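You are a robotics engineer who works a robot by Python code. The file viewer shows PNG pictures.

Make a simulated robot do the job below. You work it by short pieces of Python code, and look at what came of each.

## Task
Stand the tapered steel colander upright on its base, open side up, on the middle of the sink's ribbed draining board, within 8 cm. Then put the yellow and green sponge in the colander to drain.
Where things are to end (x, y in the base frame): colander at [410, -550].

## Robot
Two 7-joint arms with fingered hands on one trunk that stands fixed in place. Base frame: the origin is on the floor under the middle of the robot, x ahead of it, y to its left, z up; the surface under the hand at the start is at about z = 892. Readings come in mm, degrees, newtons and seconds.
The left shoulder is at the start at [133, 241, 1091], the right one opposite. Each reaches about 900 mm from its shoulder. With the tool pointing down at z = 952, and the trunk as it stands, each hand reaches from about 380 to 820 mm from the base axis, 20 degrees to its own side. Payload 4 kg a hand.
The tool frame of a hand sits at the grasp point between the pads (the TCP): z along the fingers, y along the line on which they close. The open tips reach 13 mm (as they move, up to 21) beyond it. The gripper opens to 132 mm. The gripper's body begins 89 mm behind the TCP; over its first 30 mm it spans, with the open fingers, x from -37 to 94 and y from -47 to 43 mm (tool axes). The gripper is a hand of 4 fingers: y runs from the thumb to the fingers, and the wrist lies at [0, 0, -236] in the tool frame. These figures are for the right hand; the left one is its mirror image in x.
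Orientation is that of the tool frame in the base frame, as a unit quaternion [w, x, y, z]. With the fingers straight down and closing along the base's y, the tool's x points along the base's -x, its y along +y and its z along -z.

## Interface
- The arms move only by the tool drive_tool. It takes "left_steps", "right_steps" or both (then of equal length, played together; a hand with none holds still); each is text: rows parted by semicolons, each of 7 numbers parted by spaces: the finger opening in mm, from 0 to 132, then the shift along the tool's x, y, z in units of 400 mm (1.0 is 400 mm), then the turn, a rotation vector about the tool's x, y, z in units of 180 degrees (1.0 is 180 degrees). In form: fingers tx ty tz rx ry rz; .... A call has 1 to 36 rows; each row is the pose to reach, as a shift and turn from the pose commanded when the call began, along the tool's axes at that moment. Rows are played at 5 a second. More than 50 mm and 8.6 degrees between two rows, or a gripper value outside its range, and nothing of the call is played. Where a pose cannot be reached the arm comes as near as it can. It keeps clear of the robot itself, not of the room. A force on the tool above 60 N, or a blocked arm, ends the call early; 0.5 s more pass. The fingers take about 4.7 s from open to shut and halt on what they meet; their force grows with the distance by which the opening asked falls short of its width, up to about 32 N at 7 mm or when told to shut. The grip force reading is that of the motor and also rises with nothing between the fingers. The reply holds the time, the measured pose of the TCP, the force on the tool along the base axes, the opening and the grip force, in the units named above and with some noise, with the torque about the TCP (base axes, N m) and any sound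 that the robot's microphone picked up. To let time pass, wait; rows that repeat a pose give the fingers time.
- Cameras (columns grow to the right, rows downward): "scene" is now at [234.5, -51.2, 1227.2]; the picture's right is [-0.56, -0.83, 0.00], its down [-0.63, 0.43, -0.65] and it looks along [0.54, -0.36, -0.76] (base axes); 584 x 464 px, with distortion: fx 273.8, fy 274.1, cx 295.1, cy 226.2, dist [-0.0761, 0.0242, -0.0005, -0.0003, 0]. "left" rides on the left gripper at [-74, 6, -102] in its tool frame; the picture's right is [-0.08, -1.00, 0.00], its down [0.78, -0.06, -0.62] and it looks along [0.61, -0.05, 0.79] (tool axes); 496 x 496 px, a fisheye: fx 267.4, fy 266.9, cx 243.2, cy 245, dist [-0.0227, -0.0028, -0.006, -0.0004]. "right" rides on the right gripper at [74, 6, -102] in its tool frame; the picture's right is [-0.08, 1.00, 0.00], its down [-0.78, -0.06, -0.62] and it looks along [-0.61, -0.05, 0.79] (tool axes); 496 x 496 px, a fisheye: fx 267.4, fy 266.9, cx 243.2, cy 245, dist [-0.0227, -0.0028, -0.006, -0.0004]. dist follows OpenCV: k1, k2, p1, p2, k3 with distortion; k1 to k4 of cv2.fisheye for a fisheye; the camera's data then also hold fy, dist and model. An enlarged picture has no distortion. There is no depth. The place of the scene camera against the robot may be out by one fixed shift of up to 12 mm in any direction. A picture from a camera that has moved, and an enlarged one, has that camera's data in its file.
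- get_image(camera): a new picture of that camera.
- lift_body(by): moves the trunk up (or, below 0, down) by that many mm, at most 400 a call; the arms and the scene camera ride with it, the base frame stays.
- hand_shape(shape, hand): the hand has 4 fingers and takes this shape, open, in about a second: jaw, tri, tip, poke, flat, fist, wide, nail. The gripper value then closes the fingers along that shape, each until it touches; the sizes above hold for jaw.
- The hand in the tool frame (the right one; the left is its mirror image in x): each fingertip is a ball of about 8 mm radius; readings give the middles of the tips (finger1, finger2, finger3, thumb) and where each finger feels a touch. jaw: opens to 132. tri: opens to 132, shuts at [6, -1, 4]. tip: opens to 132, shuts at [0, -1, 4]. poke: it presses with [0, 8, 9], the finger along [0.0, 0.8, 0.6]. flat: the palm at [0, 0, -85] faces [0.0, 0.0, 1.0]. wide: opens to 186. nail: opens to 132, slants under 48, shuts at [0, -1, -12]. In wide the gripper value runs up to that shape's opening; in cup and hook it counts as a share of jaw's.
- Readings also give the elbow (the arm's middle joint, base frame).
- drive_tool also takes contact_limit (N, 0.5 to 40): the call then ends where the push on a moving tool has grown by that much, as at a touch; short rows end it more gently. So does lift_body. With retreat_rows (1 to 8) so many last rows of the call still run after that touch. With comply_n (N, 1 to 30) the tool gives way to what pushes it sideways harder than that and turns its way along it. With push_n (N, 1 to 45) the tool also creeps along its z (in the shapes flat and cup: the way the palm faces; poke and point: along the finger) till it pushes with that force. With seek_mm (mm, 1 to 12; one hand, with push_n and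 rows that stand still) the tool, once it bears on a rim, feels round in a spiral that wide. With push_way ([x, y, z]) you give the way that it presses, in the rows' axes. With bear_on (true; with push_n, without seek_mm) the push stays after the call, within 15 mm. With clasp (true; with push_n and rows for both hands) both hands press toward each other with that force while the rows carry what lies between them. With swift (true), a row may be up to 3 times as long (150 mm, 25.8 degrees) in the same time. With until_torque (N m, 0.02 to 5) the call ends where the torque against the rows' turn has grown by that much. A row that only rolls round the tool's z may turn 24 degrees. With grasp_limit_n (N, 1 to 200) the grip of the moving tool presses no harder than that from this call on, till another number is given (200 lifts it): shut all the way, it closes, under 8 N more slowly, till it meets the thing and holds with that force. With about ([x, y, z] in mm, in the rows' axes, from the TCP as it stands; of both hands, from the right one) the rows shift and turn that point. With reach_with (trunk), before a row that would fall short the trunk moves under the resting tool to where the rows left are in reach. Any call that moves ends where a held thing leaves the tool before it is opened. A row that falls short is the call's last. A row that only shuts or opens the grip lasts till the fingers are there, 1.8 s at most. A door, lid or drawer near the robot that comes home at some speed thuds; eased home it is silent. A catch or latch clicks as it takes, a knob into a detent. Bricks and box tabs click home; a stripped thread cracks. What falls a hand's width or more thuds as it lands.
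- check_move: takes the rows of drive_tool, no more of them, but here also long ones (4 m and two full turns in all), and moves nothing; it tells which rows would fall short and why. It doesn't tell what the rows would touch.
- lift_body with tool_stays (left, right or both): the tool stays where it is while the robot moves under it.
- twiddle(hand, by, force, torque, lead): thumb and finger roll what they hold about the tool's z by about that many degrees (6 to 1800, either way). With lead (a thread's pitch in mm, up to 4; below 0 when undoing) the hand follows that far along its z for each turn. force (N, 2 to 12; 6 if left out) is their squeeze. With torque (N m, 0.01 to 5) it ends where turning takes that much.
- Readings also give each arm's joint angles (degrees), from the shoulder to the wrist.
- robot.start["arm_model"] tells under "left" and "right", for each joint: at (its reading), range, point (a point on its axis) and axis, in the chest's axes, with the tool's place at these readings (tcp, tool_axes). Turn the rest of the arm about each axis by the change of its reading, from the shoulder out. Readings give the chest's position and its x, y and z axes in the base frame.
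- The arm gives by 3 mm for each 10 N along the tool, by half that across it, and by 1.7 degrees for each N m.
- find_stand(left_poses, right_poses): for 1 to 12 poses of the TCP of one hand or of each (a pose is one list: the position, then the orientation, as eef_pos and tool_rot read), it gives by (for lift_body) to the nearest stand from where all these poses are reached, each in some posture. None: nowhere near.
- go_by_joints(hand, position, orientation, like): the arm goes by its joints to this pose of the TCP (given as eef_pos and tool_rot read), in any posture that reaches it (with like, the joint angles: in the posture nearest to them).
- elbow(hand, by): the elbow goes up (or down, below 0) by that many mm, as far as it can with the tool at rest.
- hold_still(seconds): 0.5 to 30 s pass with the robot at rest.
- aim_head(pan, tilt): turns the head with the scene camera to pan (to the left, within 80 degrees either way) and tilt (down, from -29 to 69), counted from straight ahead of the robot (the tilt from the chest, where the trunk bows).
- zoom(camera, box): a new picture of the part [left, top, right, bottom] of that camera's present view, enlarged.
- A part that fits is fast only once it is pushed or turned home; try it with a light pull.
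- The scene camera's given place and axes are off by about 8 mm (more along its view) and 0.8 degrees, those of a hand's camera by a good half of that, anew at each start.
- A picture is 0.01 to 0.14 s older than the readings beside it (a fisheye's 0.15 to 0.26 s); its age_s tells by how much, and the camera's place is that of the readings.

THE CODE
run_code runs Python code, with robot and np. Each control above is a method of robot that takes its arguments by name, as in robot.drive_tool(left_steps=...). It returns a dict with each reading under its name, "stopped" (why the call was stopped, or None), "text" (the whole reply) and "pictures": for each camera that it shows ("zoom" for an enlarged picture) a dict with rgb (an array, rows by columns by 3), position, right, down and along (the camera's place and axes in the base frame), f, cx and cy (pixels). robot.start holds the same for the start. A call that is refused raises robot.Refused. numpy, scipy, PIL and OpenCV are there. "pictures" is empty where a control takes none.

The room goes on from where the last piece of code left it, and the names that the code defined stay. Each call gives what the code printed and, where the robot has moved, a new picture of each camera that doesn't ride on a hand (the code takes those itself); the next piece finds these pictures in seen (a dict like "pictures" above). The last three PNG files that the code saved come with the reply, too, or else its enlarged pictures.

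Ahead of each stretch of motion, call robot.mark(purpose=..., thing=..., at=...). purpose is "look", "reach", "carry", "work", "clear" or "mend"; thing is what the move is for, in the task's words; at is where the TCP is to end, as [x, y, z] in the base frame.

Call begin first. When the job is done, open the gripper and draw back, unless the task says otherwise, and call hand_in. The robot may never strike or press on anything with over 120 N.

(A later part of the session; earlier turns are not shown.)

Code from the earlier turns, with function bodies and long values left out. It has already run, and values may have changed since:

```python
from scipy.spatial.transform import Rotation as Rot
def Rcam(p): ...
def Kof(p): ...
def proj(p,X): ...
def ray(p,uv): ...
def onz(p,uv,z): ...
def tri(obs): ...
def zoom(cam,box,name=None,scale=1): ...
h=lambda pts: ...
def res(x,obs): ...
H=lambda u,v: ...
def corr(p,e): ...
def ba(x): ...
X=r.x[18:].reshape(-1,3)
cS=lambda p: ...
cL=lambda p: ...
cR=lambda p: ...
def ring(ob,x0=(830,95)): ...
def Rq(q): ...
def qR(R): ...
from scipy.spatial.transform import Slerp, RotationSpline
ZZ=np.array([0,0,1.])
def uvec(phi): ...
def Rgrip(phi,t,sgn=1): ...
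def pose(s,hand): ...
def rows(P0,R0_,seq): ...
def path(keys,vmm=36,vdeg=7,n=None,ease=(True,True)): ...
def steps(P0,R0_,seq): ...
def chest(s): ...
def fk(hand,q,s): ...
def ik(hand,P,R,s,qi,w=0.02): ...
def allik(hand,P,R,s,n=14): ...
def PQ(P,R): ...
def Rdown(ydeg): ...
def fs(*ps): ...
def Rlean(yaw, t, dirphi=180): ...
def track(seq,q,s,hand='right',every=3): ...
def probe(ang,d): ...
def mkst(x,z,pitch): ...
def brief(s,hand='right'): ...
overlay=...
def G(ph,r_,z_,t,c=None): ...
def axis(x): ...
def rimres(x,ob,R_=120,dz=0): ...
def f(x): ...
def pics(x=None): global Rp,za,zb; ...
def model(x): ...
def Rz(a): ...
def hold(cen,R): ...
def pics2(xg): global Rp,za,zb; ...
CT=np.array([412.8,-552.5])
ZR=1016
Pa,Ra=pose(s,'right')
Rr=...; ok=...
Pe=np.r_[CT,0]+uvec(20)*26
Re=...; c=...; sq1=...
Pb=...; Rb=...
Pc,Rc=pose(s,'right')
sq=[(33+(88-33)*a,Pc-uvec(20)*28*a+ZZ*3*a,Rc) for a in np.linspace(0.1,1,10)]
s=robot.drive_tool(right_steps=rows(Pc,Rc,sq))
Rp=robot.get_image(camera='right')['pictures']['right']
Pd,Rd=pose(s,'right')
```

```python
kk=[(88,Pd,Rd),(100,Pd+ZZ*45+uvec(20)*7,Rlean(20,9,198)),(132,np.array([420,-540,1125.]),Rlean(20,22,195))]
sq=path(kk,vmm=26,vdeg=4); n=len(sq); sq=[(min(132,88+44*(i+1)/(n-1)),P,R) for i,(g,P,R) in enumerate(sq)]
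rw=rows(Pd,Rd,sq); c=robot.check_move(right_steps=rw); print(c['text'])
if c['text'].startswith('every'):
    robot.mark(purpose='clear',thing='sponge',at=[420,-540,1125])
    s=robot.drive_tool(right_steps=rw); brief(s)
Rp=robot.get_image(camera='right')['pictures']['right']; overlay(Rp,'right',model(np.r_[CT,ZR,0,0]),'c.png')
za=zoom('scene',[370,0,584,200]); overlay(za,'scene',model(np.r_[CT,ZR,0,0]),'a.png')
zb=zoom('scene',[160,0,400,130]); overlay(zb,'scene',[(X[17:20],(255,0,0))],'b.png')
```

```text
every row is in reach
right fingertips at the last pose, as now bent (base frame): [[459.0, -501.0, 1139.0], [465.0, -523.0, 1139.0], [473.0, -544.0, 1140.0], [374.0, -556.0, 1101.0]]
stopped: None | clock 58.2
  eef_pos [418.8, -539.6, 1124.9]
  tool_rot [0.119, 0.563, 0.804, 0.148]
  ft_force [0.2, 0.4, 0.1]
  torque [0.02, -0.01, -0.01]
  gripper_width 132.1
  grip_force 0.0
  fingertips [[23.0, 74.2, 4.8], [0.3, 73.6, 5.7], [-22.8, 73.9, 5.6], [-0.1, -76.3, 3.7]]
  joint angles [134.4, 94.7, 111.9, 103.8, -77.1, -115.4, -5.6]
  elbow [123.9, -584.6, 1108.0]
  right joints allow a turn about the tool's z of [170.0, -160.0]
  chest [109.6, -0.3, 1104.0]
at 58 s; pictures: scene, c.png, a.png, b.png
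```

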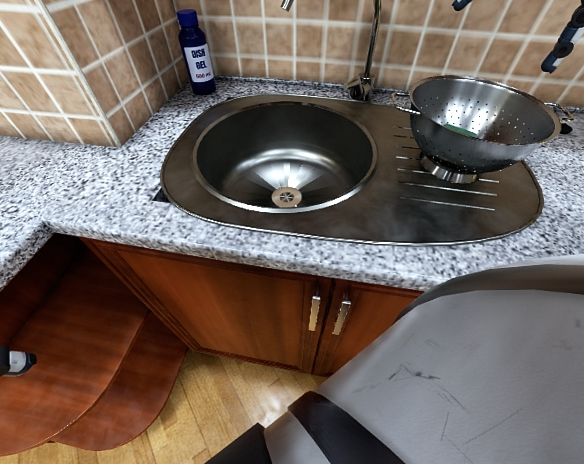

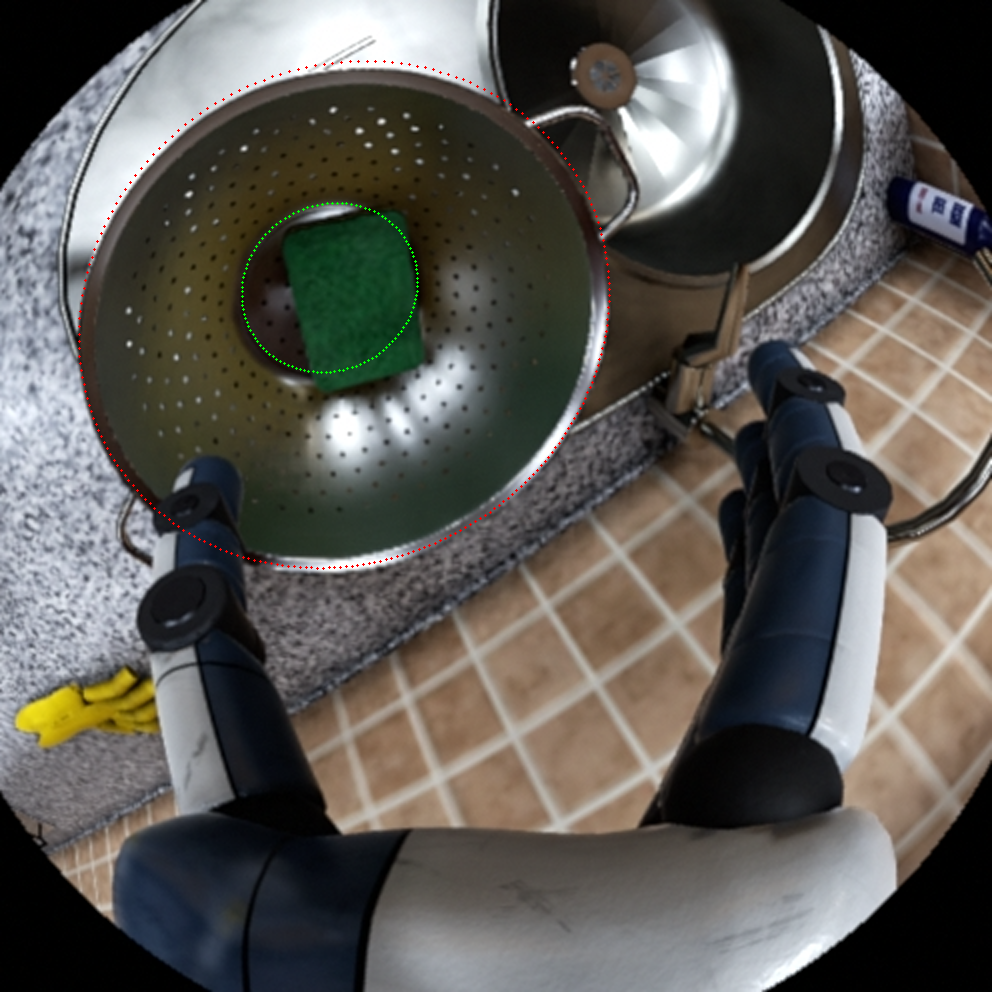

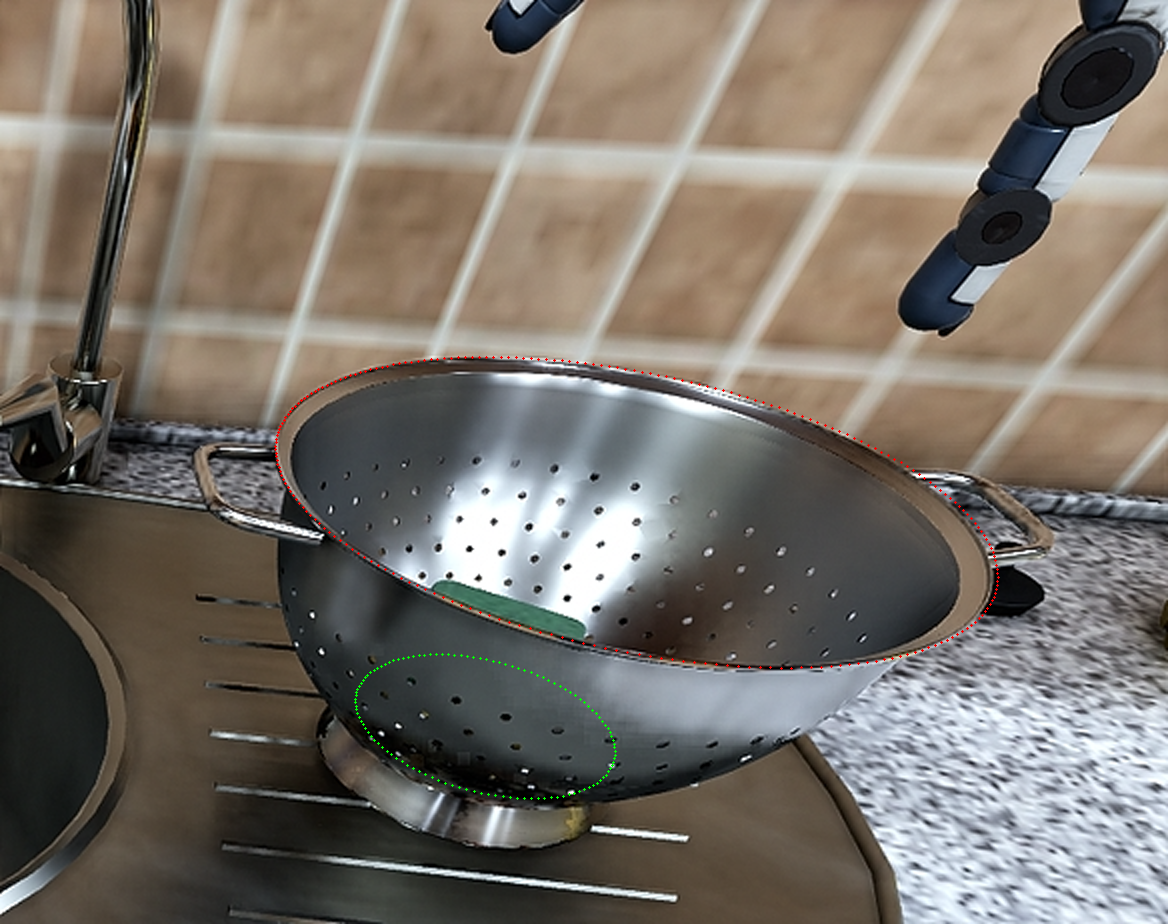

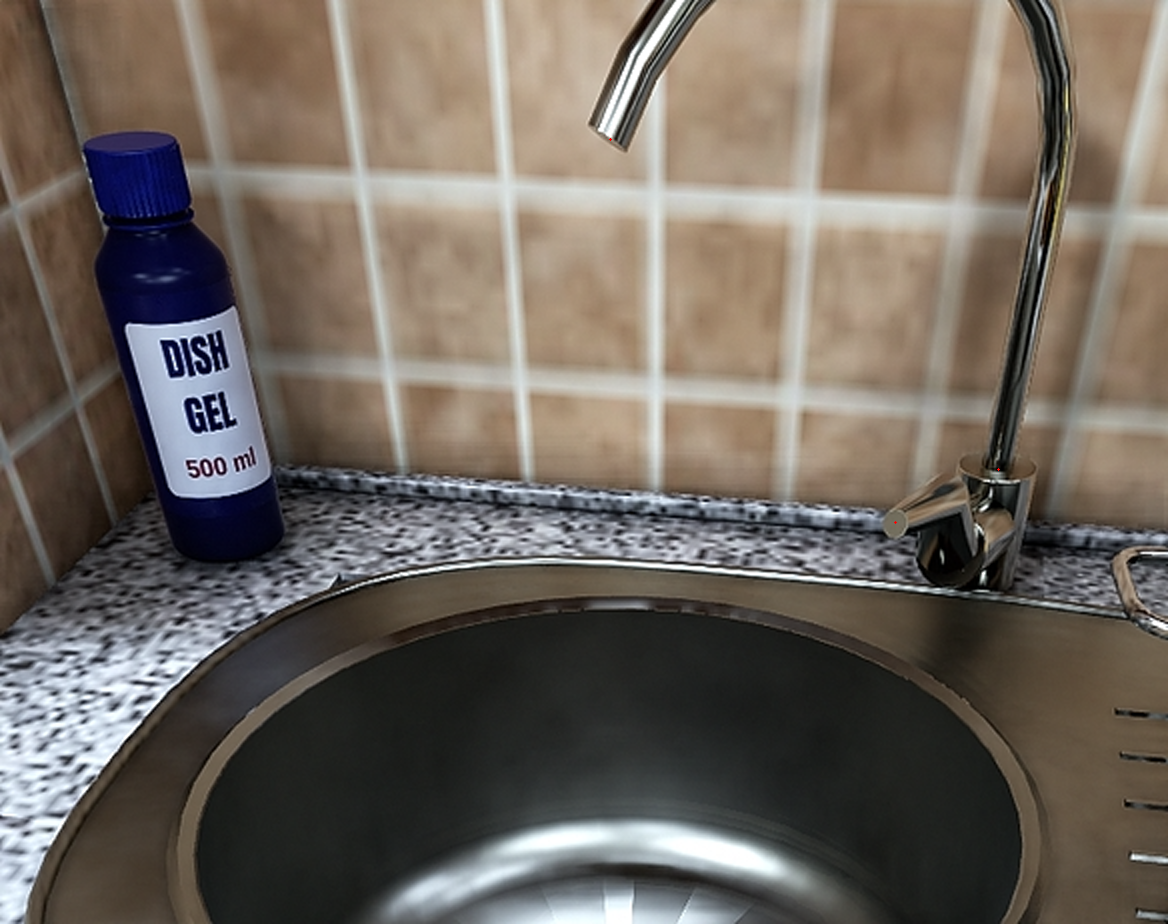

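Request:
hand_in()

```text
Handed in.
```

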